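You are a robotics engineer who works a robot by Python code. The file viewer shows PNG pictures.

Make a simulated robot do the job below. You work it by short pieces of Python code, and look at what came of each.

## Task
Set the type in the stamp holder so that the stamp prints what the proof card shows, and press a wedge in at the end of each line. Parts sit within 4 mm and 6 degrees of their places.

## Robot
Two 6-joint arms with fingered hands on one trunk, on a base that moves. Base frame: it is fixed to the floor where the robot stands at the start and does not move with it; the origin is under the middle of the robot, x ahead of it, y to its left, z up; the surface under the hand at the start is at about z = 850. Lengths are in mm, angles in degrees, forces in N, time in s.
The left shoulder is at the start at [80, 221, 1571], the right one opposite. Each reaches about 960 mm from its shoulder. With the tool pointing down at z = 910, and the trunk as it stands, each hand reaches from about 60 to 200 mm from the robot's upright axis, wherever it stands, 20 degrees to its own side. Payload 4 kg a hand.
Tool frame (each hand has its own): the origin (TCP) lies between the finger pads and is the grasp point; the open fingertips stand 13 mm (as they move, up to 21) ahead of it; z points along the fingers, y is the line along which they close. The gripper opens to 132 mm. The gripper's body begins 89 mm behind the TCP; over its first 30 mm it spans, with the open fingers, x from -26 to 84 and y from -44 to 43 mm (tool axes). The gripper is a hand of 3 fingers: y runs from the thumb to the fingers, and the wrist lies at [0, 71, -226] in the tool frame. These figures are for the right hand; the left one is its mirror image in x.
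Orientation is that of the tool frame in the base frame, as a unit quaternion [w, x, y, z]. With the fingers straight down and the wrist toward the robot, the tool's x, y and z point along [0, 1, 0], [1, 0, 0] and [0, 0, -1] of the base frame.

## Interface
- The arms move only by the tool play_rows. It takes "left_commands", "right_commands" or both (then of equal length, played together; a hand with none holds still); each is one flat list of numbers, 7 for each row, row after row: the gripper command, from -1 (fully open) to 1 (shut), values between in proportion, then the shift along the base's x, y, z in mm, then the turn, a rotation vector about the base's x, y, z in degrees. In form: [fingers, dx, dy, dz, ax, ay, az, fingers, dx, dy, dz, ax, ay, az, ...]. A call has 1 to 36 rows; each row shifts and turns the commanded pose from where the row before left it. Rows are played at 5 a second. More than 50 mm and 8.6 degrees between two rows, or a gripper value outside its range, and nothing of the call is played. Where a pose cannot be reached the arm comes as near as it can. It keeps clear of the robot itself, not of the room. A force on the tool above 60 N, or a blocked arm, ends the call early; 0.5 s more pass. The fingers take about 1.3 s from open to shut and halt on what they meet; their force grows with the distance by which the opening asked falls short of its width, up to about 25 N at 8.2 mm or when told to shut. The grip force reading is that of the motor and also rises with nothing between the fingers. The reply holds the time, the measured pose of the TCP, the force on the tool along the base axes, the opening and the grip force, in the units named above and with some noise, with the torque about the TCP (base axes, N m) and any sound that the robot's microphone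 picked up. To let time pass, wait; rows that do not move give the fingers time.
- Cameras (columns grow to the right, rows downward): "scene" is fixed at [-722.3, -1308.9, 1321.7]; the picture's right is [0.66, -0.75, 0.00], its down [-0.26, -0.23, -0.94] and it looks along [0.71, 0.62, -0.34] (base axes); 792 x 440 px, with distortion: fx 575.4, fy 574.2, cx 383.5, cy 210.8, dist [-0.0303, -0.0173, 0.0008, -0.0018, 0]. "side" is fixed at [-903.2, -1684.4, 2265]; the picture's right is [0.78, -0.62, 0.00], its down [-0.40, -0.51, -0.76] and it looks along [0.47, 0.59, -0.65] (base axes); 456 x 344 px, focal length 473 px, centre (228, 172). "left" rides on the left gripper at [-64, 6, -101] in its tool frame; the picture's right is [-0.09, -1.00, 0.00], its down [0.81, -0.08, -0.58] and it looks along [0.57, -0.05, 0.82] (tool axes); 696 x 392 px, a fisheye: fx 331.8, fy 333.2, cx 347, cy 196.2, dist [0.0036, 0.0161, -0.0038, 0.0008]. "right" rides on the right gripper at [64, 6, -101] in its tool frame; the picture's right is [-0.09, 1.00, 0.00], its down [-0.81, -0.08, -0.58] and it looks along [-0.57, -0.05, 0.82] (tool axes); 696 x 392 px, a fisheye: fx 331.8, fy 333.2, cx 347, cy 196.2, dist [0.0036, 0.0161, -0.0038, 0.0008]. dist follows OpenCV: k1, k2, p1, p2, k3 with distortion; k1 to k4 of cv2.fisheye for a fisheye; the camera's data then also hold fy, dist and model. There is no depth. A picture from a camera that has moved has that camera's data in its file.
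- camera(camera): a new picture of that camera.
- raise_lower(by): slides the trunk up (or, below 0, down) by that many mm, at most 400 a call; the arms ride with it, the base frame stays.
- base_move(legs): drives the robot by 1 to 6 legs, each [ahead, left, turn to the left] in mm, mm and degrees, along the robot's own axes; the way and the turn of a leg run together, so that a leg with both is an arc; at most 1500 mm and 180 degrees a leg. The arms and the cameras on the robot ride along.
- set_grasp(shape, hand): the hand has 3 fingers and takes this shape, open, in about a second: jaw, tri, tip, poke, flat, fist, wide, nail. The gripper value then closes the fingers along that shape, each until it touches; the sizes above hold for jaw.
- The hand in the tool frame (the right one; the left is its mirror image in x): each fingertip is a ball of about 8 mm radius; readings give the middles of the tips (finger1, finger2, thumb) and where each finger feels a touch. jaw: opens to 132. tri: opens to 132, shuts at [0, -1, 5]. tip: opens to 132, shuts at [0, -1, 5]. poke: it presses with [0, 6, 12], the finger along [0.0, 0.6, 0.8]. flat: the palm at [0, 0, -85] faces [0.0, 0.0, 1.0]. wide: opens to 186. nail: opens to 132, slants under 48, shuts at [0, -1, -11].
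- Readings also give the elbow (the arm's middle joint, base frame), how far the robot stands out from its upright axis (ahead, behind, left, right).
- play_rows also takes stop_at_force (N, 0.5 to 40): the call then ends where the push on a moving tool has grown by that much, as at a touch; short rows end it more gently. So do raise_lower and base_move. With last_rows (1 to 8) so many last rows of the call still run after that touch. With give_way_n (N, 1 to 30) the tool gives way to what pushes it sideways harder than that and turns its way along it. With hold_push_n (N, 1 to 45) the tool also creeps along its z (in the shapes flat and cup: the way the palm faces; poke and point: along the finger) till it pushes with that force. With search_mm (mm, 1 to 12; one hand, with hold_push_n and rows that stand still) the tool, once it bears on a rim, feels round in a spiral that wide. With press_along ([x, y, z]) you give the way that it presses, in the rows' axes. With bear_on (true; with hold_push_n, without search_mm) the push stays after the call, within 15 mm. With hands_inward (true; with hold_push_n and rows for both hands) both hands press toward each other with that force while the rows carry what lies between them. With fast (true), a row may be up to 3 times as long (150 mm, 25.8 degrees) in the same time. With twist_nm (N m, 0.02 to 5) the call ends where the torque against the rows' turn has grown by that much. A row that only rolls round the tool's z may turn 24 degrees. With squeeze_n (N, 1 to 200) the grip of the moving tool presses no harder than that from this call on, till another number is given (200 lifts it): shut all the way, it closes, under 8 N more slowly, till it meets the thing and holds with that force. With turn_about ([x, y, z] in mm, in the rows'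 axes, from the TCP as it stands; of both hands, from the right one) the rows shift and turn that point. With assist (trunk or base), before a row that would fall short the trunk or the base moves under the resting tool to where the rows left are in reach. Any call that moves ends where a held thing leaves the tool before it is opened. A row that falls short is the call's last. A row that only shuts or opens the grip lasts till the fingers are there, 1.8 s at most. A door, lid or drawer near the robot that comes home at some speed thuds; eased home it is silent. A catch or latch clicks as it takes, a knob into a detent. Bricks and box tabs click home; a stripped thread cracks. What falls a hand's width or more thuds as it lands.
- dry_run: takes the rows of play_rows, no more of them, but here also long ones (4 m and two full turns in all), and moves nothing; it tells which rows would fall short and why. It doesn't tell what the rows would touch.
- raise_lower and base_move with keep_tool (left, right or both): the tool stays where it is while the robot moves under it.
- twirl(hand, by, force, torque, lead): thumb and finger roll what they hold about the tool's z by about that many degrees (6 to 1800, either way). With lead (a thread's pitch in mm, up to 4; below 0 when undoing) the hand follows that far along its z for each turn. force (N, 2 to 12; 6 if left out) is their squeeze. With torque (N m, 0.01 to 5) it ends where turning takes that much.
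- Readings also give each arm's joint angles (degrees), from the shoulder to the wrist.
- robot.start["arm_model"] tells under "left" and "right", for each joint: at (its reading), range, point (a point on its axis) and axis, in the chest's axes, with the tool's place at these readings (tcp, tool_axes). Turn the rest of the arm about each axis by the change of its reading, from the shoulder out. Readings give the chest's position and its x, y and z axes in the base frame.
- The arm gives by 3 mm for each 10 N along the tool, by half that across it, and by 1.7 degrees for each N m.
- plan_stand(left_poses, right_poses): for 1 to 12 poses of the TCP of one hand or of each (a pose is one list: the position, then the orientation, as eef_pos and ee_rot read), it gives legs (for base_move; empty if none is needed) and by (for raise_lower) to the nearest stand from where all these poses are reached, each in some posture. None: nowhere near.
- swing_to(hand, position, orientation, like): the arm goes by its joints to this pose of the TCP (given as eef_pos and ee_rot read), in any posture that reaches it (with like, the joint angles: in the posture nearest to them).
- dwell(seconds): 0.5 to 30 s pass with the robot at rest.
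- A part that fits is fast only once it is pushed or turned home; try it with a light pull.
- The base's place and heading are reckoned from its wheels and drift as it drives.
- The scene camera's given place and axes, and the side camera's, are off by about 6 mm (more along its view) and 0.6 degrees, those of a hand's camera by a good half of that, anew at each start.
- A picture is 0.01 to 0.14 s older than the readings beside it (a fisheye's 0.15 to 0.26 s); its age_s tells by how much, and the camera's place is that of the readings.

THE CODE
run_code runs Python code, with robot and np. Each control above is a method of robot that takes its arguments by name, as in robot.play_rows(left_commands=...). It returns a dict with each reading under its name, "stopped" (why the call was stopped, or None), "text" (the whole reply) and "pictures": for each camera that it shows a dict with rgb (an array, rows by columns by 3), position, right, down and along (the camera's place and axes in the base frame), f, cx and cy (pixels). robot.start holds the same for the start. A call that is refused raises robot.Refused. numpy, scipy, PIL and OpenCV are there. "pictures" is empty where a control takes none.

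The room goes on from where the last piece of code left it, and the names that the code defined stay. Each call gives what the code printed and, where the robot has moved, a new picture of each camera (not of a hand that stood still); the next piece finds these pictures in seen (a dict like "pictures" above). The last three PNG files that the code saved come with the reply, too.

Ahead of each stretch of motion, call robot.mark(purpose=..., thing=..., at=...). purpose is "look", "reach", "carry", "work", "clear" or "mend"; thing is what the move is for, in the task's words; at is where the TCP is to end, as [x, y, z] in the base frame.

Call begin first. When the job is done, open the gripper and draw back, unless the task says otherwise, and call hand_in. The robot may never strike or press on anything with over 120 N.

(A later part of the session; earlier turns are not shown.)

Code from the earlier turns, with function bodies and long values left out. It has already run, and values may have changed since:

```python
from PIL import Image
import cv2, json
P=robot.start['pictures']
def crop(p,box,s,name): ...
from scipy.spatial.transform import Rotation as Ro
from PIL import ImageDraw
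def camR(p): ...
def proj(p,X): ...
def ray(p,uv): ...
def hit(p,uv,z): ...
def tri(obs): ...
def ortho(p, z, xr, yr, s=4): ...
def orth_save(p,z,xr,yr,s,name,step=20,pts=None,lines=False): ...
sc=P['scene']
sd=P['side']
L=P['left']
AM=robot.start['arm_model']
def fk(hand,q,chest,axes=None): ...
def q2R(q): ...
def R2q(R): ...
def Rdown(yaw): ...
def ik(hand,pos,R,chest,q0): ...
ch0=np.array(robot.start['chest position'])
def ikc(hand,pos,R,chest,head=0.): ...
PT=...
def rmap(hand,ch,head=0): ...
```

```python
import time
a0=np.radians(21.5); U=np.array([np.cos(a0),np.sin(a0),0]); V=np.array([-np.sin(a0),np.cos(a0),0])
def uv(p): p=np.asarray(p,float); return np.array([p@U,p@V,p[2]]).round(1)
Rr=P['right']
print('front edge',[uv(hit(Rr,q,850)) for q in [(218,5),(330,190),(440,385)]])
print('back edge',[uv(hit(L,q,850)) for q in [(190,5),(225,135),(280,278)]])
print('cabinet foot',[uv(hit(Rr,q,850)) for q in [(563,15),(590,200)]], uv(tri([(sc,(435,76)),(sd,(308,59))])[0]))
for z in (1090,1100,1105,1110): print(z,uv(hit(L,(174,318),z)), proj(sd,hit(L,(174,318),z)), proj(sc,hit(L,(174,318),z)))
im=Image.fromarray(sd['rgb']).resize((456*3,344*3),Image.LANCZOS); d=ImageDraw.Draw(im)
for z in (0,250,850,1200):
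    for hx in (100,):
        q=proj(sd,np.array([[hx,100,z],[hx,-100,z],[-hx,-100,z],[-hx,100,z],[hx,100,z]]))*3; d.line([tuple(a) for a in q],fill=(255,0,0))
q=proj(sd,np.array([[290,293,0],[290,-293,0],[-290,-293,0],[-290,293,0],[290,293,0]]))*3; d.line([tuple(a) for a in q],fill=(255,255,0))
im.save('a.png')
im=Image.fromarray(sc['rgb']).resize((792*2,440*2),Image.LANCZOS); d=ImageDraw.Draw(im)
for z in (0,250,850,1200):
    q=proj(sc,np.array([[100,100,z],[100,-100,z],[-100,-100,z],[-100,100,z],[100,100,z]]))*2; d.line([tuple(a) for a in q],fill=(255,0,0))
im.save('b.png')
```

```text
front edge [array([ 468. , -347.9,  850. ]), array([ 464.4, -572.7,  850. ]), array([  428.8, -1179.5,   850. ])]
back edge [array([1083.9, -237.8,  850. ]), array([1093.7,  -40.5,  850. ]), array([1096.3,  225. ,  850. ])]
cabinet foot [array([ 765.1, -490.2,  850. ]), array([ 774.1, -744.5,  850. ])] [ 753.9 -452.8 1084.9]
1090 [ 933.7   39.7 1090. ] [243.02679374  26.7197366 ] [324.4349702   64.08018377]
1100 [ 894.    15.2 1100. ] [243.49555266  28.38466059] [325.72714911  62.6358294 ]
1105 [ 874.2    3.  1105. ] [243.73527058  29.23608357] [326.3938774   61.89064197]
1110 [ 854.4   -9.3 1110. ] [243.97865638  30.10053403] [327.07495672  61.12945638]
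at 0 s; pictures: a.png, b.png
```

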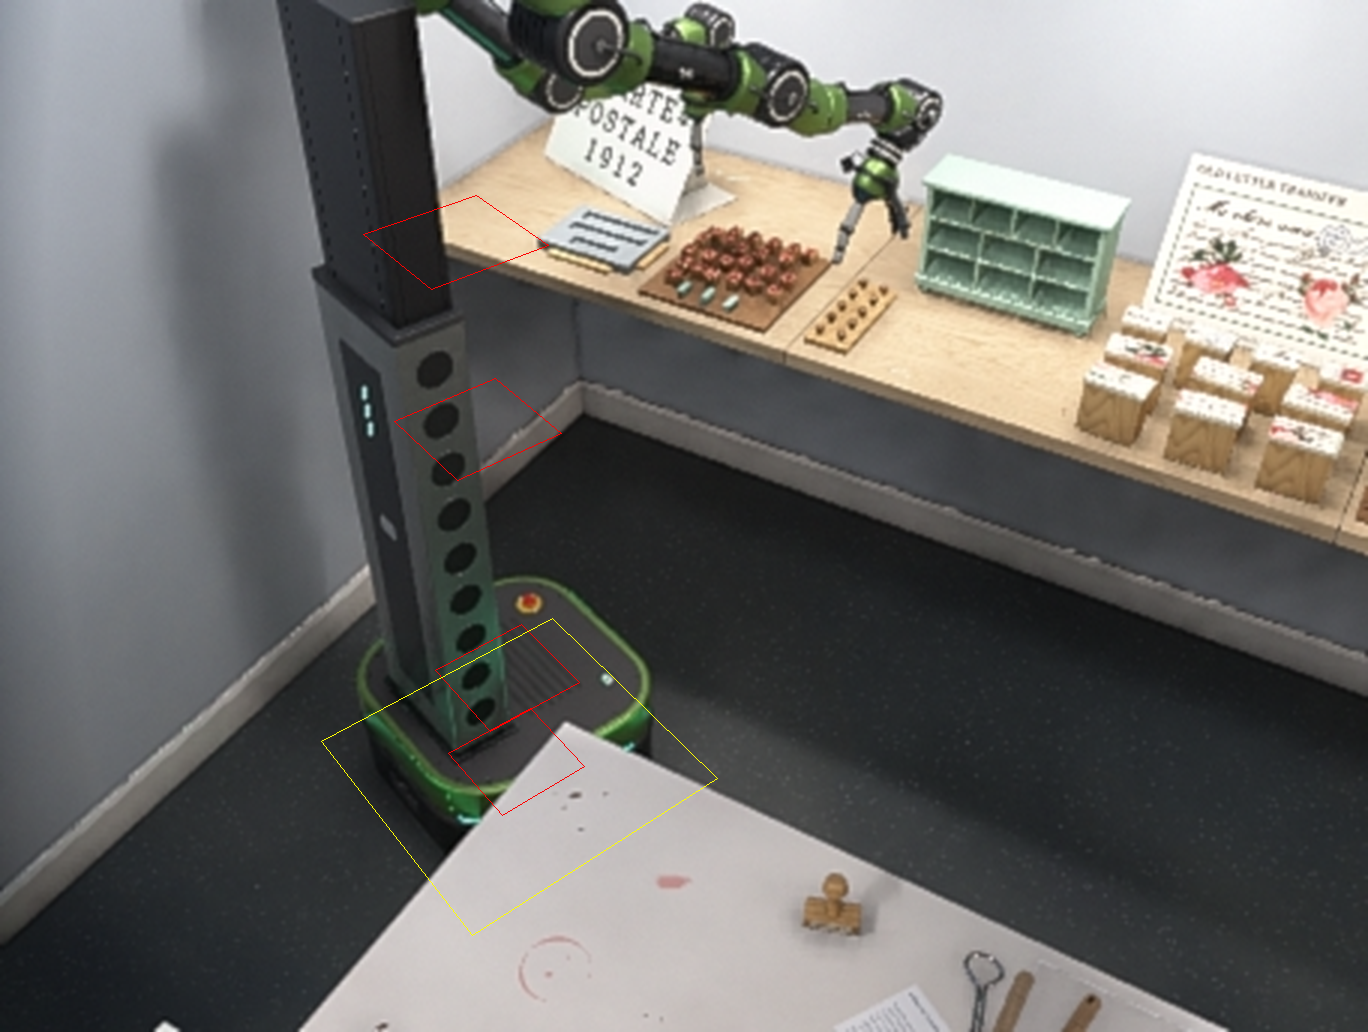

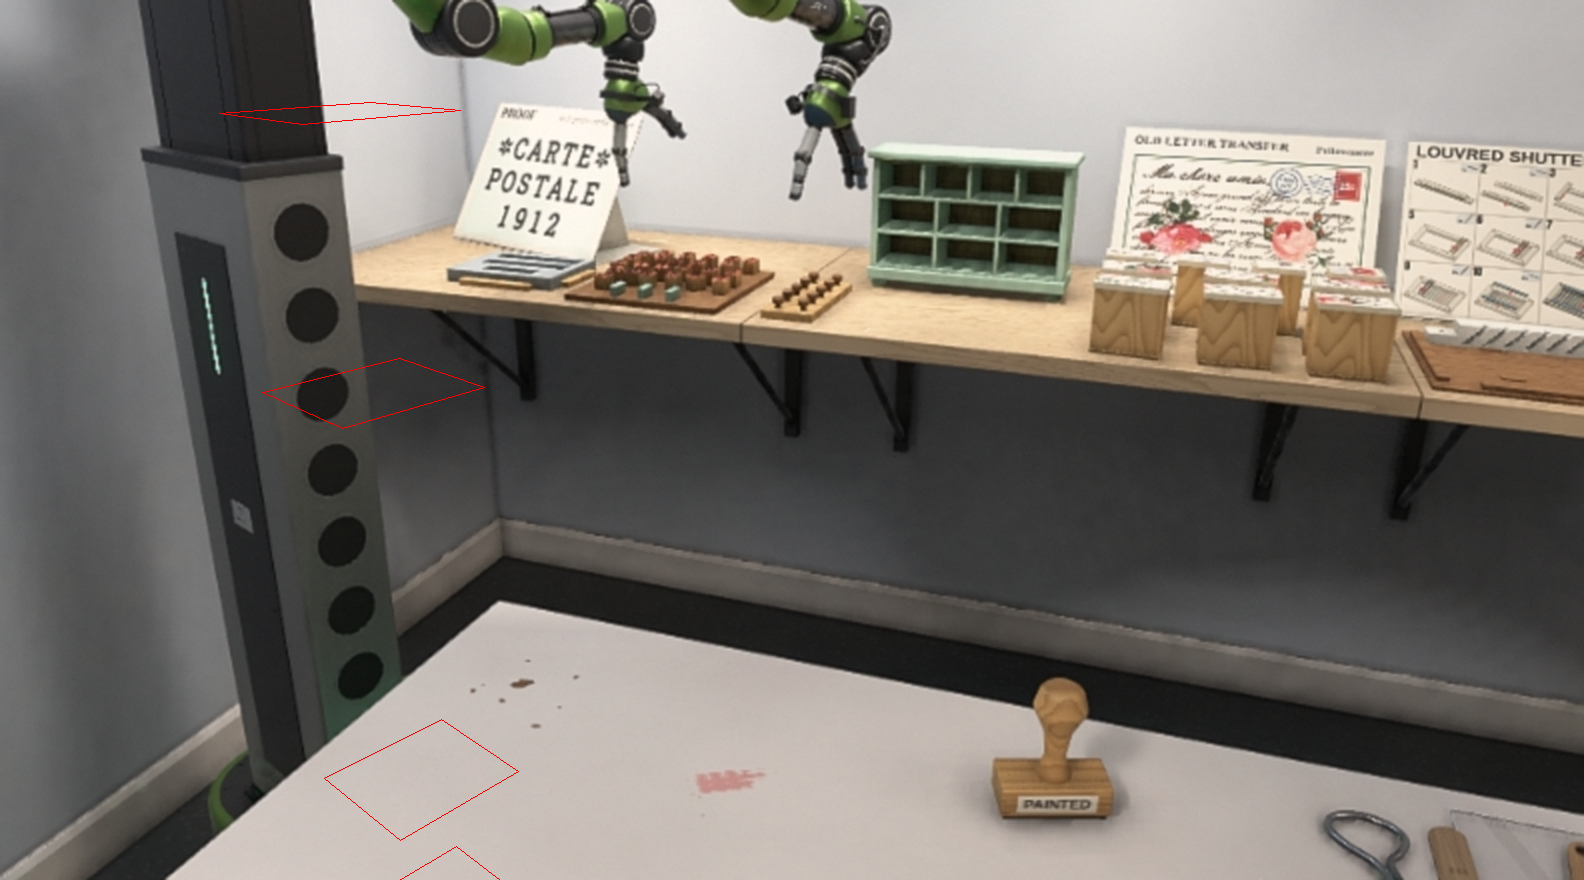

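```python
def B(u,v,z): return u*U+v*V+np.array([0,0,z],float)
def Rt(yaw,tx=0.,ty=0.):
    # tx>0: fingers lean toward tool +y ; ty: turn about tool y
    return Rdown(yaw)@Ro.from_euler('x',-tx,degrees=True).as_matrix()@Ro.from_euler('y',ty,degrees=True).as_matrix()
print(Rt(0,29).round(3)); print(q2R(robot.start['left_ee_rot']).round(3))
for t in (15,20,25,30):
    print(t,[(q.round(0).tolist(),round(m)) for q,m in ikc('left',B(600,-215,995),Rt(21.5,t),ch0)])
print([(q.round(0).tolist(),round(m)) for q,m in ikc('right',[370,-300,1060],Rt(0,35),ch0)])
def rows_between(p0,R0,p1,R1,g0,g1,n=None,vmax=45,wmax=7.5):
    dp=np.array(p1,float)-p0; rv=np.degrees(Ro.from_matrix(R1@R0.T).as_rotvec())
    if n is None: n=int(np.ceil(max(np.linalg.norm(dp)/vmax,np.linalg.norm(rv)/wmax,1)*1.4))
    t=np.linspace(0,1,n+1); s=0.25*t+0.75*(3*t**2-2*t**3); ds=np.diff(s)
    return [[g0+(g1-g0)*s[i+1],*(dp*ds[i]),*(rv*ds[i])] for i in range(n)]
def flat(r): return [float(x) for row in r for x in row]
S=robot.start
rl=rows_between(np.array(S['left_eef_pos']),q2R(S['left_ee_rot']),B(600,-215,995),Rt(21.5,22),-1,-1,n=11)
rr=rows_between(np.array(S['right_eef_pos']),q2R(S['right_ee_rot']),[370,-300,1060],Rt(0,35),-1,-1,n=11)
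print(robot.dry_run(left_commands=flat(rl),right_commands=flat(rr))['text'])
```

```text
[[ 0.     0.875  0.485]
 [ 1.     0.     0.   ]
 [ 0.     0.485 -0.875]]
[[ 0.002  0.878  0.478]
 [ 1.    -0.001 -0.002]
 [-0.001  0.478 -0.878]]
15 [([-19.0, 38.0, 0.0, 46.0, 17.0, -104.0, 42.0], 11), ([-19.0, 38.0, 0.0, 46.0, -163.0, 104.0, -138.0], 1)]
20 [([-20.0, 34.0, 0.0, 53.0, 14.0, -102.0, 43.0], 13), ([-20.0, 34.0, 0.0, 53.0, -166.0, 102.0, -137.0], -2)]
25 [([-22.0, 31.0, 0.0, 58.0, 11.0, -100.0, 44.0], 15), ([-22.0, 31.0, 0.0, 58.0, -169.0, 100.0, -136.0], -5)]
30 [([-23.0, 28.0, 0.0, 62.0, 7.0, -98.0, 45.0], 17), ([-23.0, 28.0, 0.0, 62.0, -173.0, 98.0, -135.0], -9)]
[([20.0, -22.0, 0.0, 131.0, -2.0, -114.0, -21.0], 1), ([20.0, -22.0, 0.0, 131.0, 178.0, 114.0, 159.0], -14)]
right hand would fall short: row 1, 2, 3, 4, 5, 6, 7, 8, 9, 10, 11 (row 1: joint 5 at its end (1 is at the shoulder); short by 12.0 mm and 1.0 degrees; another posture of the arm reaches the last pose; with assist the robot looks for a place from which the rows are in reach)
left fingertips at the last pose, as now bent (base frame): [[706.0, 34.0, 1019.0], [697.0, 57.0, 1019.0], [573.0, -5.0, 964.0]]
right fingertips at the last pose, as now bent (base frame): [[429.0, -288.0, 1101.0], [429.0, -312.0, 1101.0], [307.0, -300.0, 1016.0]]
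at 0 s; pictures: scene, side
```

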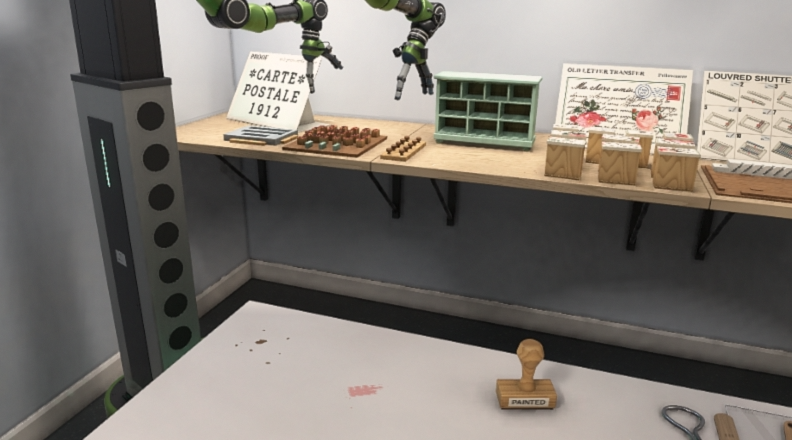

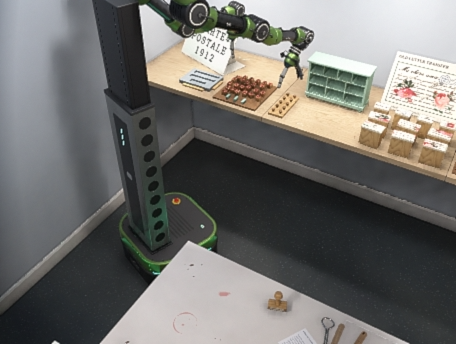

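```python
def rows_from_poses(poses,gs):
    out=[]
    for i in range(1,len(poses)):
        (p0,R0),(p1,R1)=poses[i-1],poses[i]
        out.append([gs[i],*(np.array(p1)-p0),*np.degrees(Ro.from_matrix(R1@R0.T).as_rotvec())])
    return out
def ease(n):
    t=np.linspace(0,1,n+1); return 0.25*t+0.75*(3*t**2-2*t**3)
qa=np.array(S['right_joint angles']); qb=np.array([15,-12,0,108,0,-98,0.])
n=11
ps=[fk('right',qa+(qb-qa)*s,ch0)[:2] for s in ease(n)]
rr=rows_from_poses(ps,[-1]*(n+1)); print(np.round(rr,1)); print(ps[-1][0])
print(robot.dry_run(left_commands=flat(rl),right_commands=flat(rr))['text'])
```

```text
[[ -1.   -0.9  -6.2 -13.7  -0.   -1.5  -0.6]
 [ -1.   -3.7 -10.7 -22.4  -0.1  -2.7  -1.1]
 [ -1.   -9.  -13.9 -26.6  -0.2  -3.6  -1.4]
 [ -1.  -16.2 -15.4 -25.9  -0.3  -4.2  -1.7]
 [ -1.  -23.8 -15.1 -20.7  -0.5  -4.6  -1.8]
 [ -1.  -30.2 -13.3 -12.3  -0.6  -4.7  -1.9]
 [ -1.  -33.8 -10.3  -2.6  -0.8  -4.5  -1.8]
 [ -1.  -33.8  -7.1   6.   -0.8  -4.1  -1.7]
 [ -1.  -30.1  -4.2  11.5  -0.8  -3.5  -1.4]
 [ -1.  -23.   -2.1  12.5  -0.6  -2.6  -1.1]
 [ -1.  -13.2  -0.8   8.6  -0.4  -1.5  -0.6]]
[ 453.40778412 -321.3461589   972.55953377]
every row is in reach
left fingertips at the last pose, as now bent (base frame): [[706.0, 34.0, 1019.0], [697.0, 57.0, 1019.0], [573.0, -5.0, 964.0]]
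right fingertips at the last pose, as now bent (base frame): [[515.0, -325.0, 1014.0], [509.0, -348.0, 1014.0], [397.0, -306.0, 923.0]]
at 0 s; pictures: scene, side
```

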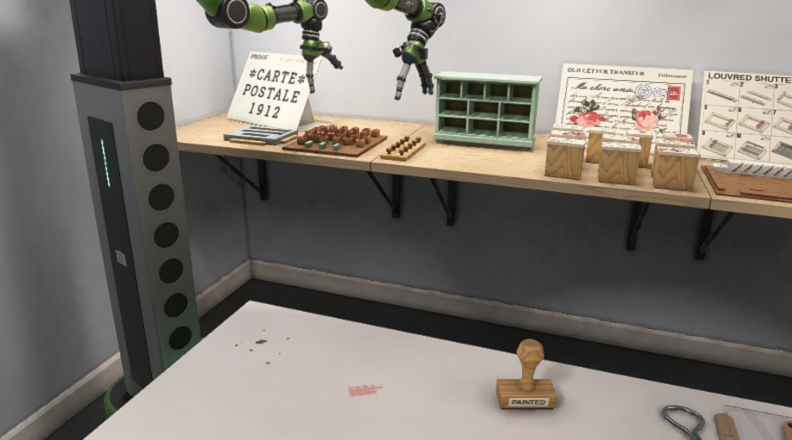

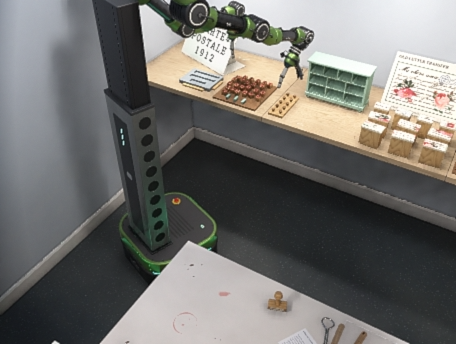

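```python
qb=np.array([28,-15,0,123,0,-100,0.]); n=12
ps=[fk('right',qa+(qb-qa)*s,ch0)[:2] for s in ease(n)]
rr=rows_from_poses(ps,[-1]*(n+1)); print(ps[-1][0], np.linalg.norm(np.array(rr)[:,1:4],axis=1).max(), np.linalg.norm(np.array(rr)[:,4:],axis=1).max())
rl=rows_between(np.array(S['left_eef_pos']),q2R(S['left_ee_rot']),B(600,-215,995),Rt(21.5,22),-1,-1,n=n)
t=robot.dry_run(left_commands=flat(rl),right_commands=flat(rr))['text']; print(t)
if t.startswith('every row'):
    robot.mark(purpose='reach',thing='type',at=B(600,-215,995).round().tolist())
    r=robot.set_grasp(shape='tip',hand='left'); print(r['left_fingertips'])
    r=robot.play_rows(left_commands=flat(rl),right_commands=flat(rr)); print(r['text'])
```

```text
[ 430.60534035 -407.68477141 1064.59917068] 42.19523788706391 6.298711789144654
every row is in reach
left fingertips at the last pose, as now bent (base frame): [[706.0, 34.0, 1019.0], [697.0, 57.0, 1019.0], [573.0, -5.0, 964.0]]
right fingertips at the last pose, as now bent (base frame): [[482.0, -422.0, 1116.0], [471.0, -443.0, 1116.0], [388.0, -385.0, 1006.0]]
[[-12.0, 74.0, 5.1], [11.8, 74.4, 4.4], [0.2, -74.7, 4.0]]
time: 4.8
left_eef_pos: [635.2, 19.2, 997.0]
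left_ee_rot: [0.108, 0.553, 0.811, 0.158]
left_contact_force: [-0.1, 0.0, -0.6]
left_moment: [0.0, -0.01, -0.01]
left_grip_width: 132.2
left_grasp_force: 0.1
left_shape: tip
left_fingertips: [[-12.0, 74.0, 5.1], [11.8, 74.4, 4.4], [0.2, -74.7, 4.0]]
left_joint angles: [-21.2, 32.2, 0.0, 57.5, 12.4, -102.7, 44.1]
left_elbow: [298.4, 139.8, 1271.2]
right_eef_pos: [429.8, -408.3, 1063.2]
right_ee_rot: [0.348, 0.784, 0.471, 0.207]
right_contact_force: [-0.5, 1.1, -0.6]
right_moment: [0.03, 0.04, 0.03]
right_grip_width: 132.0
right_grasp_force: 0.0
right_shape: jaw
right_fingertips: [[11.8, 74.0, 4.2], [-12.6, 73.6, 4.7], [-0.1, -74.8, 3.8]]
right_joint angles: [28.3, -15.2, 0.0, 123.2, 0.0, -100.1, -0.3]
right_elbow: [27.9, -191.4, 1198.0]
left joints allow a turn about the tool's z of: [220.0, -120.0]
right joints allow a turn about the tool's z of: [120.0, -150.0]
trunk travel left (down, up): [-824.0, 16.0]
robot x, y, heading: [0.9, -2.0, 0.2]
stands out: [718.0, 290.0, 312.0, 456.0]
chest position: [3.0, -1.5, 1570.4]
chest axes: [[1.0, 0.0, -0.0021], [0.0, 1.0, 0.0007], [0.0021, -0.0007, 1.0]]
at 5 s; pictures: scene, right, left, side
```

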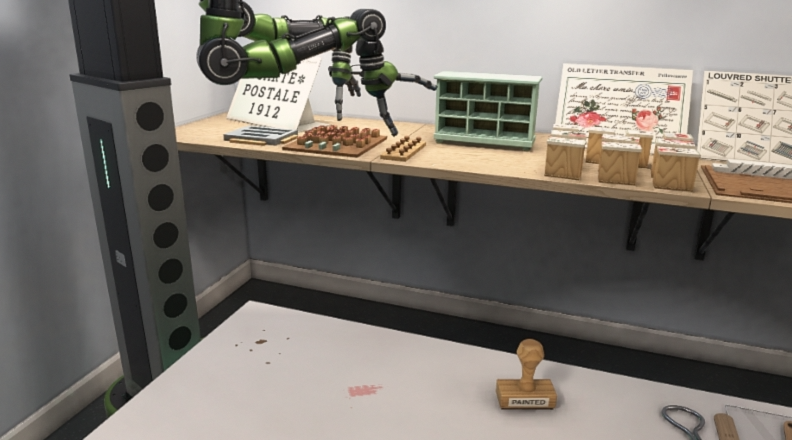

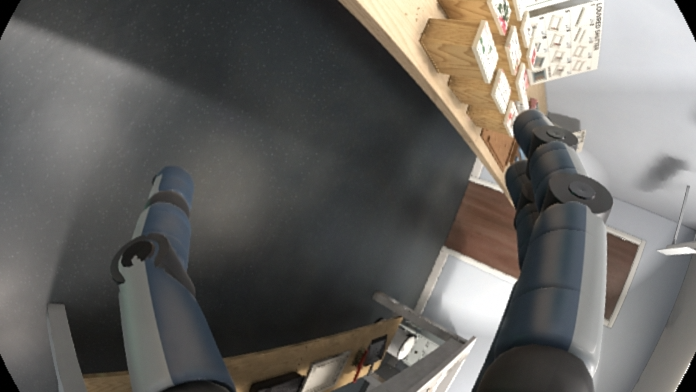

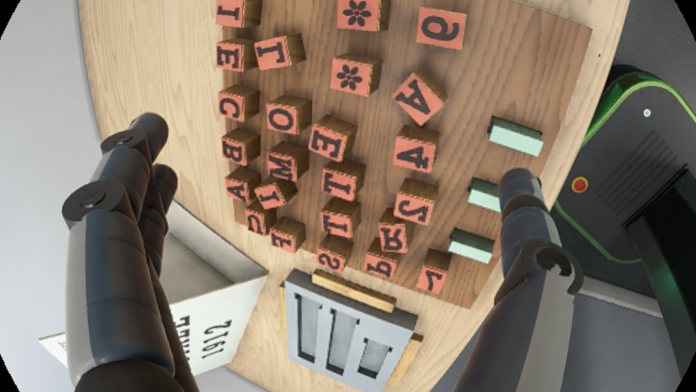

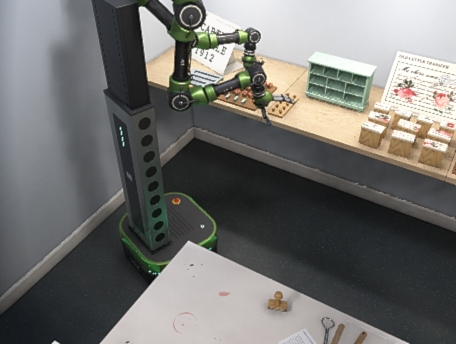

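```python
def snap(cam='left',n=6):
    ps=[]; rs=[]
    for i in range(n):
        r=robot.camera(camera=cam); ps.append(r['pictures'][cam]); rs.append(r)
    p=dict(ps[-1]); p['rgb']=np.mean([q['rgb'].astype(np.float32) for q in ps],0).round().astype(np.uint8)
    for k in ('position','right','down','along'): p[k]=np.mean([q[k] for q in ps],0)
    return p,ps,rs
p1,ps,rs=snap()
print(rs[0].keys()); print(rs[0]['text'])
for q,r in zip(ps,rs): print(q['position'],q['along'],q['age_s'],r.get('left_eef_pos'),r.get('time'))
def orthoB(p,z,ur,vr,s=4):
    us=ur[1]-(np.arange(int((ur[1]-ur[0])*s))+.5)/s; vs=vr[1]-(np.arange(int((vr[1]-vr[0])*s))+.5)/s
    A,Bv=np.meshgrid(us,vs,indexing='ij'); X=A[...,None]*U+Bv[...,None]*V+np.array([0,0,z])
    m=proj(p,X).astype(np.float32); return cv2.remap(p['rgb'],m[...,0],m[...,1],cv2.INTER_CUBIC)
def orthB(p,z,ur,vr,s,name,step=20,polys=None,pts=None):
    im=Image.fromarray(orthoB(p,z,ur,vr,s)); d=ImageDraw.Draw(im)
    for x in range(int(np.ceil(ur[0]/step)*step),int(ur[1])+1,step):
        r=(ur[1]-x)*s; d.line([(0,r),(12,r)],fill=(0,0,255)); d.text((14,r-5),str(x),fill=(0,0,255))
    for y in range(int(np.ceil(vr[0]/step)*step),int(vr[1])+1,step):
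        c=(vr[1]-y)*s; d.line([(c,0),(c,12)],fill=(0,0,255)); d.text((c-8,14),str(y),fill=(0,0,255))
    for pl in polys or []:
        d.line([((vr[1]-q[1])*s,(ur[1]-q[0])*s) for q in list(pl)+[pl[0]]],fill=(0,255,0))
    for q in pts or []:
        c=(vr[1]-q[1])*s; r=(ur[1]-q[0])*s; d.line([(c-5,r),(c+5,r)],fill=(0,255,255)); d.line([(c,r-5),(c,r+5)],fill=(0,255,255))
    if name: im.save(name)
    return im
orthB(p1,887,(470,790),(-300,20),3.5,'a.png')
orthB(L,887,(540,790),(-140,20),3.5,'b.png')
crop(p1,(200,0,560,392),3,'c.png')
```

```text
dict_keys(['stopped', 'text', 'taken', 'pictures'])
taken
[ 628.7  -52.3 1091.4] [ 0.0308  0.6272 -0.7782] 0.191 None None
[ 628.7  -52.3 1091.4] [ 0.0308  0.6272 -0.7782] 0.191 None None
[ 628.7  -52.3 1091.4] [ 0.0308  0.6272 -0.7782] 0.191 None None
[ 628.7  -52.3 1091.4] [ 0.0308  0.6272 -0.7782] 0.191 None None
[ 628.7  -52.3 1091.4] [ 0.0308  0.6272 -0.7782] 0.191 None None
[ 628.7  -52.3 1091.4] [ 0.0308  0.6272 -0.7782] 0.191 None None
at 5 s; pictures: a.png, b.png, c.png
```

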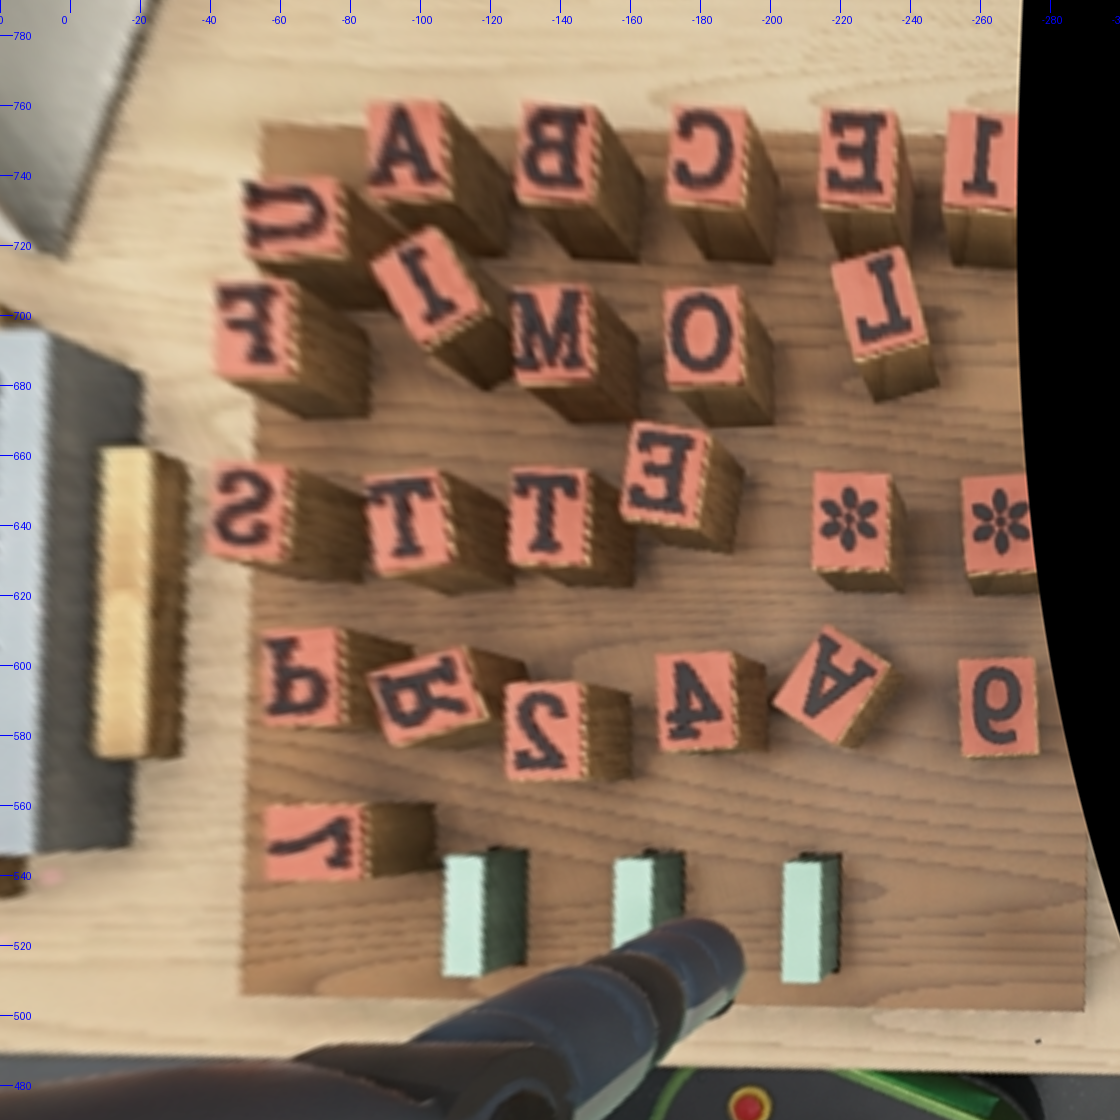

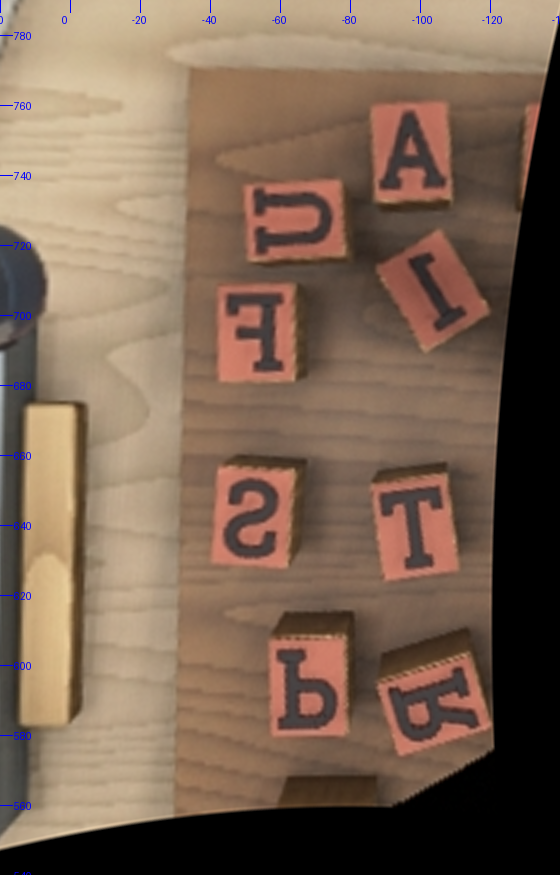

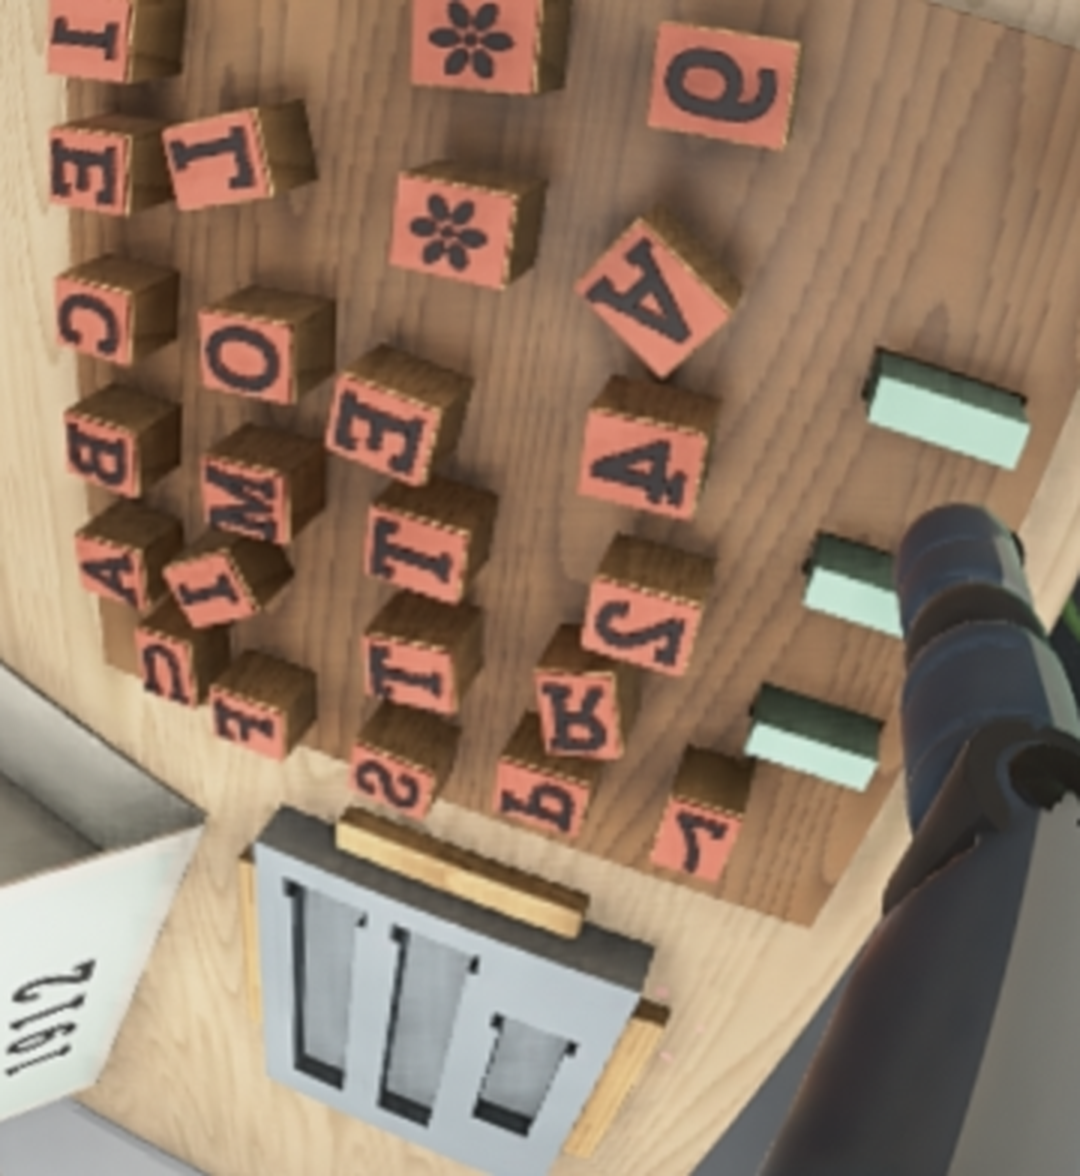

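```python
def patch(p,c,psi,z,half=20,s=8):
    t=(half-(np.arange(2*half*s)+.5)/s); A,Bv=np.meshgrid(t,t,indexing='ij'); cs,sn=np.cos(np.radians(psi)),np.sin(np.radians(psi))
    uu=c[0]+A*cs-Bv*sn; vv=c[1]+A*sn+Bv*cs
    m=proj(p,uu[...,None]*U+vv[...,None]*V+np.array([0,0,z])).astype(np.float32)
    return cv2.remap(p['rgb'],m[...,0],m[...,1],cv2.INTER_CUBIC)
row1=[patch(L,(707,-103),212,887),patch(p1,(707,-103),212,887),patch(p1,(745,-261),0,887),patch(p1,(588,-265),0,887)]
row2=[patch(L,(588,-104),105,887),patch(p1,(591,-103),105,887),patch(L,(594,-68),180,887),patch(L,(642,-53),-3,887)]
row3=[patch(p1,(594,-218),145,887),patch(p1,(704,-231),14,887),patch(p1,(581,-136),0,887),patch(p1,(694,-181),0,887)]
im=np.vstack([np.hstack(r) for r in (row1,row2,row3)])[:,::-1]
Image.fromarray(im).save('a.png')
```

```text
at 5 s; pictures: a.png
```

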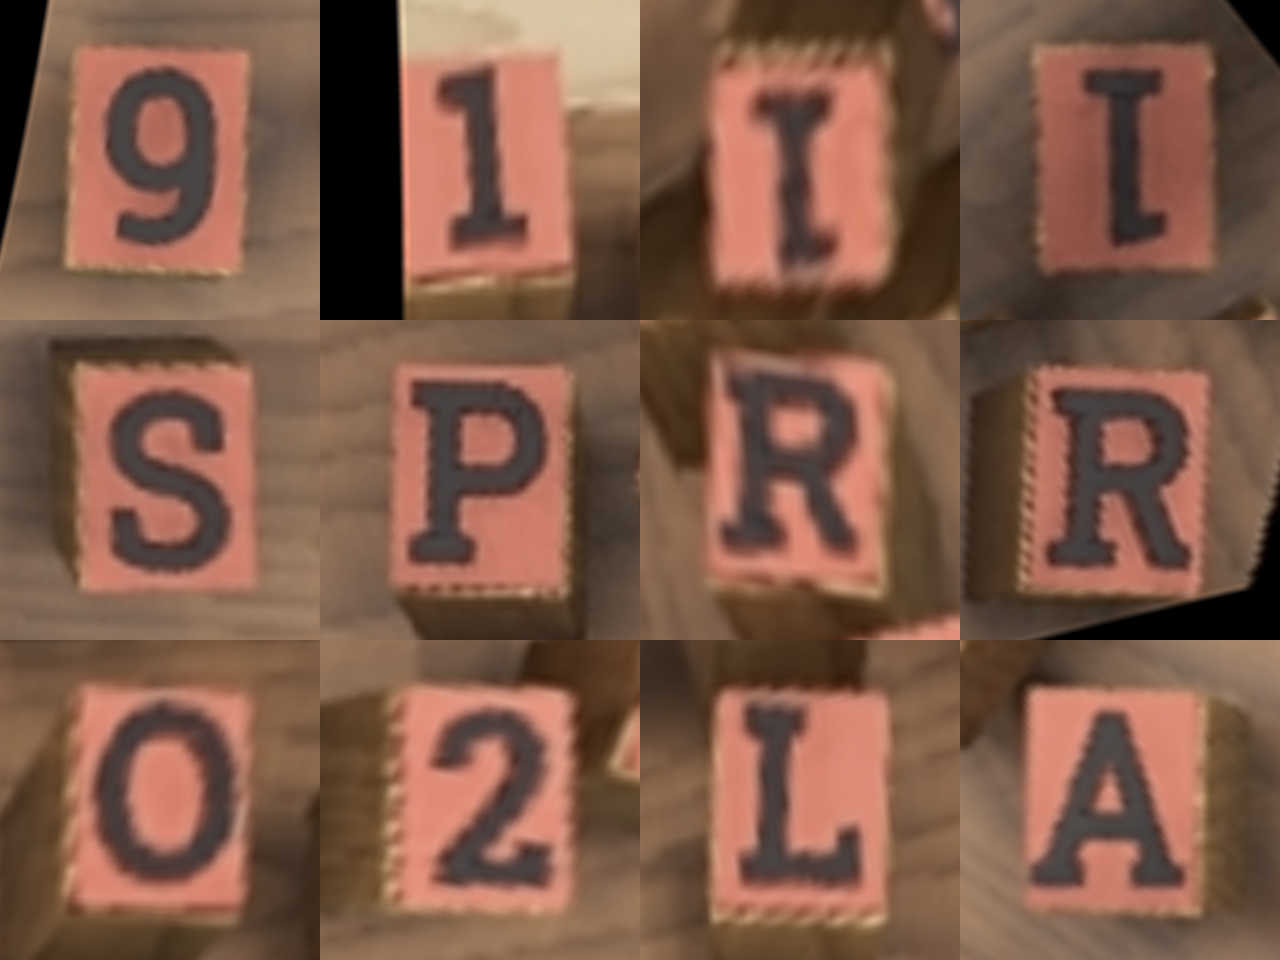

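```python
from scipy import ndimage as ndi
BL={'A1':(746,-97,0),'B':(746,-139,-3),'C':(745,-182,-1),'E1':(745,-226,-1),'1a':(745,-261,-3),'U':(727,-65,90),'F':(696,-53,0),'1b':(707,-103,32),'M':(694,-137,0),'O':(694,-181,0),'L':(704,-231,14),
'S':(643,-52,-3),'T1':(640,-98,5),'T2':(643,-137,0),'E2':(654,-171,-8),'*a':(641,-223,0),'*b':(641,-266,3),'P':(596,-67,180),'R':(591,-103,105),'2':(581,-136,0),'4':(590,-179,2),'A2':(594,-218,145),'9':(588,-265,2),'7':(550,-70,-90)}
def W(uvz): 
    uvz=np.asarray(uvz,float); return uvz[...,0:1]*U+uvz[...,1:2]*V+uvz[...,2:3]*np.array([0,0,1.])
def corners(b,h=28,w=22):
    c,s=np.cos(np.radians(b[2])),np.sin(np.radians(b[2]))
    return np.array([[b[0]+a*c-bb*s,b[1]+a*s+bb*c] for a,bb in ((h/2,w/2),(h/2,-w/2),(-h/2,-w/2),(-h/2,w/2))])
def samp(img,m):
    return ndi.map_coordinates(img,[m[...,1],m[...,0]],order=1,mode='constant',cval=np.nan)
def redness(p):
    f=p['rgb'].astype(np.float32); return f[...,0]-f[...,1]
def fit_block(p,b,z,rng=2.5,it=3,feat=None):
    F=redness(p) if feat is None else feat; b=np.array(b,float); hw=np.array([28.,22.])
    for _ in range(it):
        C=corners(b,*hw); rows=[];rhs=[]
        for k in range(4):
            a,c=C[k],C[(k+1)%4]; t=(c-a)/np.linalg.norm(c-a); n=np.array([-t[1],t[0]])
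            if n@((a+c)/2-b[:2])<0: n=-n
            for f0 in np.linspace(.15,.85,8):
                ds=np.arange(-rng,rng+.01,.1)
                q=a+(c-a)*f0+np.linspace(-1,1,5)[:,None,None]*t+ds[None,:,None]*n
                pr=samp(F,proj(p,W(np.concatenate([q,np.full(q.shape[:-1]+(1,),z)],-1)))).mean(0)
                if np.isnan(pr).any(): continue
                g=-ndi.gaussian_filter1d(pr,4,order=1,mode='nearest'); i=g.argmax()
                if i in(0,len(ds)-1) or g[i]<0.4: continue
                rel=a+(c-a)*f0-b[:2]
                rows.append([n[0],n[1],np.radians(1)*(n[1]*rel[0]-n[0]*rel[1]),.5*(k%2==0),.5*(k%2==1)]); rhs.append(ds[i])
        A=np.array(rows+[[0,0,0,.3,0],[0,0,0,0,.3]]); y=np.array(rhs+[.3*(28-hw[0]),.3*(22-hw[1])]); w=np.ones(len(y))
        for _ in range(6):
            x=np.linalg.lstsq(A*w[:,None],y*w,rcond=None)[0]; e=y-A@x; w=1/np.sqrt(1+(e/.3)**2)
        b+=x[:3]; hw+=x[3:]
    return b,hw,len(rhs),np.median(abs(e))
FB={}
for k,b in BL.items():
    f=fit_block(p1,b,887); FB[k]=f[0]; s=''
    if k in('A1','U','F','1b','S','T1','P','R'):
        g=fit_block(L,b,887,rng=3.5); s=f'   L: {g[0].round(1)} {g[1].round(1)}'
    print(k.ljust(3),f[0].round(1),f[1].round(1),f[2],round(f[3],2),s)
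orthB(p1,887,(500,780),(-290,-20),4,'a.png',polys=[corners(b) for b in FB.values()])
```

```text
A1  [747.3 -96.1   3.1] [28.2 22.2] 30 0.19    L: [746.8 -97.5   2.5] [27.7 21.6]
B   [ 747.  -138.8   -3.5] [28.7 22.5] 30 0.13 
C   [ 746.1 -181.8   -4.1] [28.2 21.9] 32 0.1 
E1  [ 745.8 -224.9   -2.9] [28.9 21.6] 32 0.09 
1a  [ 744.3 -261.2   -3.5] [27.6 22. ] 23 0.1 
U   [728.4 -63.3  92.9] [27.7 23.1] 26 0.3    L: [727.2 -64.   93.2] [27.7 21.6]
F   [ 6.964e+02 -5.220e+01  2.000e-01] [29.  22.2] 30 0.11    L: [ 6.951e+02 -5.310e+01  5.000e-01] [27.8 21.7]
1b  [ 708.5 -101.8   31.4] [28.5 21.6] 32 0.15    L: [ 707.1 -103.6   31.1] [27.7 21.5]
M   [ 695.  -137.5    2.3] [28.2 22.8] 30 0.1 
O   [ 694.3 -180.7    1.7] [28.  22.2] 32 0.14 
L   [ 703.9 -230.9   15.4] [28.1 21.2] 32 0.09 
S   [644.4 -50.5  -4.4] [27.8 22.9] 32 0.15    L: [642.1 -52.1  -4. ] [27.9 21.5]
T1  [641.7 -96.6   7.5] [28.6 21.9] 30 0.11    L: [639.2 -98.5   7.9] [27.9 21.7]
T2  [ 643.  -136.7   -2.1] [28.  21.8] 31 0.09 
E2  [ 654.9 -169.5   -8.6] [28.  21.9] 32 0.09 
*a  [ 641.2 -222.9   -1.3] [27.5 21.5] 32 0.08 
*b  [ 640.5 -266.4    2.6] [27.4 22. ] 22 0.05 
P   [596.7 -65.6 181. ] [27.7 23.4] 30 0.09    L: [593.6 -67.9 181.3] [28.1 21.7]
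R   [ 591.2 -101.2  107.3] [28.8 21.9] 32 0.11    L: [ 588.2 -104.   107.2] [27.8 21.9]
2   [ 5.813e+02 -1.353e+02  4.000e-01] [27.6 21.9] 32 0.09 
4   [ 589.8 -178.7    1.8] [27.4 21.6] 32 0.08 
A2  [ 594.6 -217.2  146.1] [27.5 21.6] 32 0.02 
9   [ 588.2 -265.1    2. ] [27.4 21.4] 32 0.02 
7   [549.2 -69.9 -89.4] [28.1 21.3] 30 0.09
at 5 s; pictures: a.png
```

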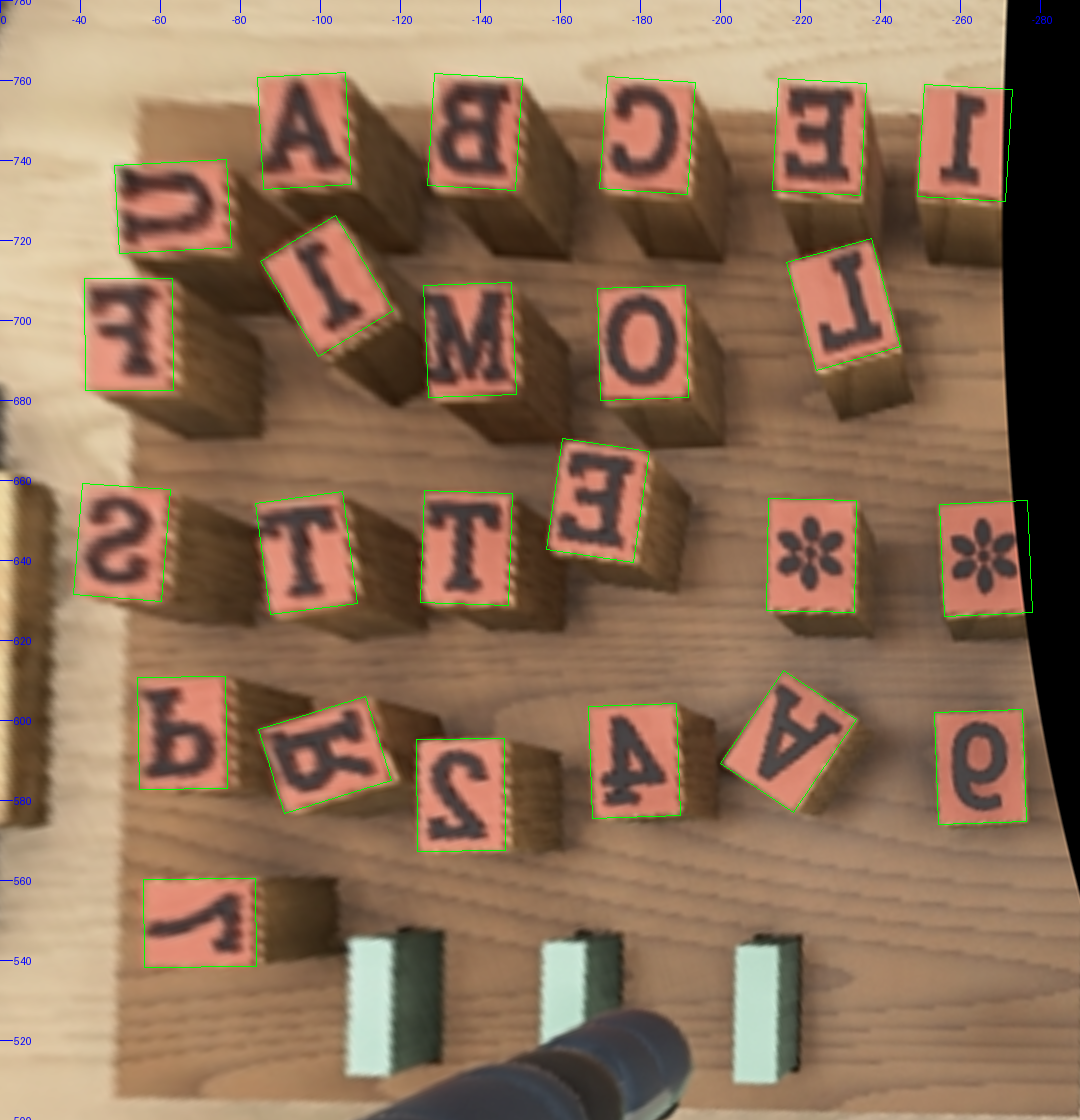

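```python
orthB(L,872,(520,720),(-20,260),4.5,'a.png')
orthB(p1,872,(520,720),(-20,260),4.5,'b.png')
def need_tilt(pos,yaw,ch,head=0,mg=2.5):
    for t in (0,1,2,3,4,5,6,8,10,12):
        o=ikc('left',pos,Rt(21.5+yaw,t),ch,head)
        if o and o[0][1]>mg: return t
    return 99
picks=[('*a',0),('*b',3),('C',-4),('A1',3),('A2',146),('R',107),('T1',7),('T2',-2),('E1',87),('E2',82),('P',181),('O',2),('S',-4),('L',15),('1a',-3),('1b',-59),('9',2),('2',0)]
plc=[(662,215),(662,140),(662,75),(662,55),(612,215),(612,140),(612,75),(562,180),(562,110)]
for su,sv in [(360,-10),(360,-80),(400,-40),(400,-120),(440,-80),(440,-160),(480,-120),(520,-100),(560,-60)]:
    ch=B(su,sv,1586)-np.array([73.8,220.8,0])
    print((su,sv),'pick',[need_tilt(B(*FB[k][:2],887),y,ch) for k,y in picks],'\n     lift',[need_tilt(B(*FB[k][:2],920),y,ch) for k,y in picks],'\n   place',[need_tilt(B(u,v,902),0,ch) for u,v in plc],[need_tilt(B(u,v,920),0,ch) for u,v in plc])
```

```text
(360, -10) pick [1, 0, 0, 4, 0, 0, 8, 8, 0, 0, 0, 2, 10, 0, 0, 0, 0, 5] 
     lift [10, 4, 10, 99, 0, 0, 99, 99, 0, 0, 0, 12, 99, 0, 0, 5, 3, 12] 
   place [3, 10, 12, 12, 3, 8, 10, 4, 8] [8, 12, 99, 99, 8, 12, 99, 8, 10]
(360, -80) pick [6, 2, 4, 6, 99, 0, 10, 10, 0, 0, 99, 8, 10, 0, 0, 0, 1, 8] 
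     lift [12, 10, 99, 99, 99, 0, 99, 99, 0, 0, 99, 99, 99, 8, 10, 0, 8, 99] 
   place [0, 4, 10, 10, 0, 4, 8, 0, 4] [0, 10, 12, 99, 0, 8, 12, 2, 8]
(400, -40) pick [3, 0, 5, 8, 0, 0, 8, 8, 0, 0, 0, 5, 10, 0, 0, 0, 0, 5] 
     lift [10, 5, 99, 99, 0, 0, 99, 99, 0, 0, 0, 12, 99, 4, 10, 5, 3, 10] 
   place [0, 8, 10, 10, 0, 5, 8, 0, 4] [5, 10, 99, 99, 3, 8, 12, 2, 8]
(400, -120) pick [8, 4, 8, 10, 0, 0, 10, 10, 0, 0, 0, 10, 8, 3, 5, 0, 2, 8] 
     lift [99, 10, 99, 99, 0, 0, 99, 99, 0, 0, 0, 99, 99, 10, 99, 0, 8, 12] 
   place [0, 0, 6, 8, 0, 0, 4, 0, 0] [0, 5, 10, 12, 0, 3, 8, 0, 2]
(440, -80) pick [4, 0, 8, 10, 0, 0, 8, 8, 0, 0, 0, 8, 8, 0, 4, 0, 0, 4] 
     lift [10, 6, 99, 99, 0, 0, 12, 12, 0, 0, 0, 99, 12, 8, 12, 2, 3, 10] 
   place [0, 3, 8, 8, 0, 0, 4, 0, 0] [0, 8, 10, 12, 0, 3, 8, 0, 1]
(440, -160) pick [8, 5, 10, 10, 0, 0, 8, 8, 0, 0, 0, 10, 4, 5, 8, 0, 2, 5] 
     lift [12, 10, 99, 99, 0, 0, 12, 12, 0, 0, 0, 99, 10, 12, 99, 0, 8, 10] 
   place [0, 0, 1, 3, 0, 0, 0, 0, 0] [0, 0, 5, 8, 0, 0, 2, 0, 0]
(480, -120) pick [3, 0, 10, 10, 0, 0, 6, 6, 0, 0, 0, 8, 4, 2, 8, 0, 0, 2] 
     lift [8, 6, 99, 99, 0, 0, 12, 12, 0, 0, 0, 12, 10, 8, 99, 0, 1, 8] 
   place [0, 0, 2, 4, 0, 0, 0, 0, 0] [0, 1, 6, 8, 0, 0, 1, 0, 0]
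(520, -100) pick [0, 0, 8, 8, 0, 0, 4, 4, 0, 0, 0, 5, 3, 0, 5, 0, 0, 0] 
     lift [4, 1, 99, 99, 0, 0, 8, 8, 0, 0, 0, 10, 8, 4, 12, 0, 0, 3] 
   place [0, 0, 0, 2, 0, 0, 0, 0, 0] [0, 0, 3, 5, 0, 0, 0, 0, 0]
(560, -60) pick [0, 0, 5, 6, 0, 0, 0, 0, 0, 0, 8, 0, 1, 0, 0, 0, 0, 0] 
     lift [0, 0, 10, 12, 0, 0, 4, 3, 0, 0, 8, 5, 5, 0, 8, 4, 0, 0] 
   place [0, 0, 0, 0, 0, 0, 0, 0, 0] [0, 0, 2, 3, 0, 0, 0, 0, 0]
at 5 s; pictures: a.png, b.png
```

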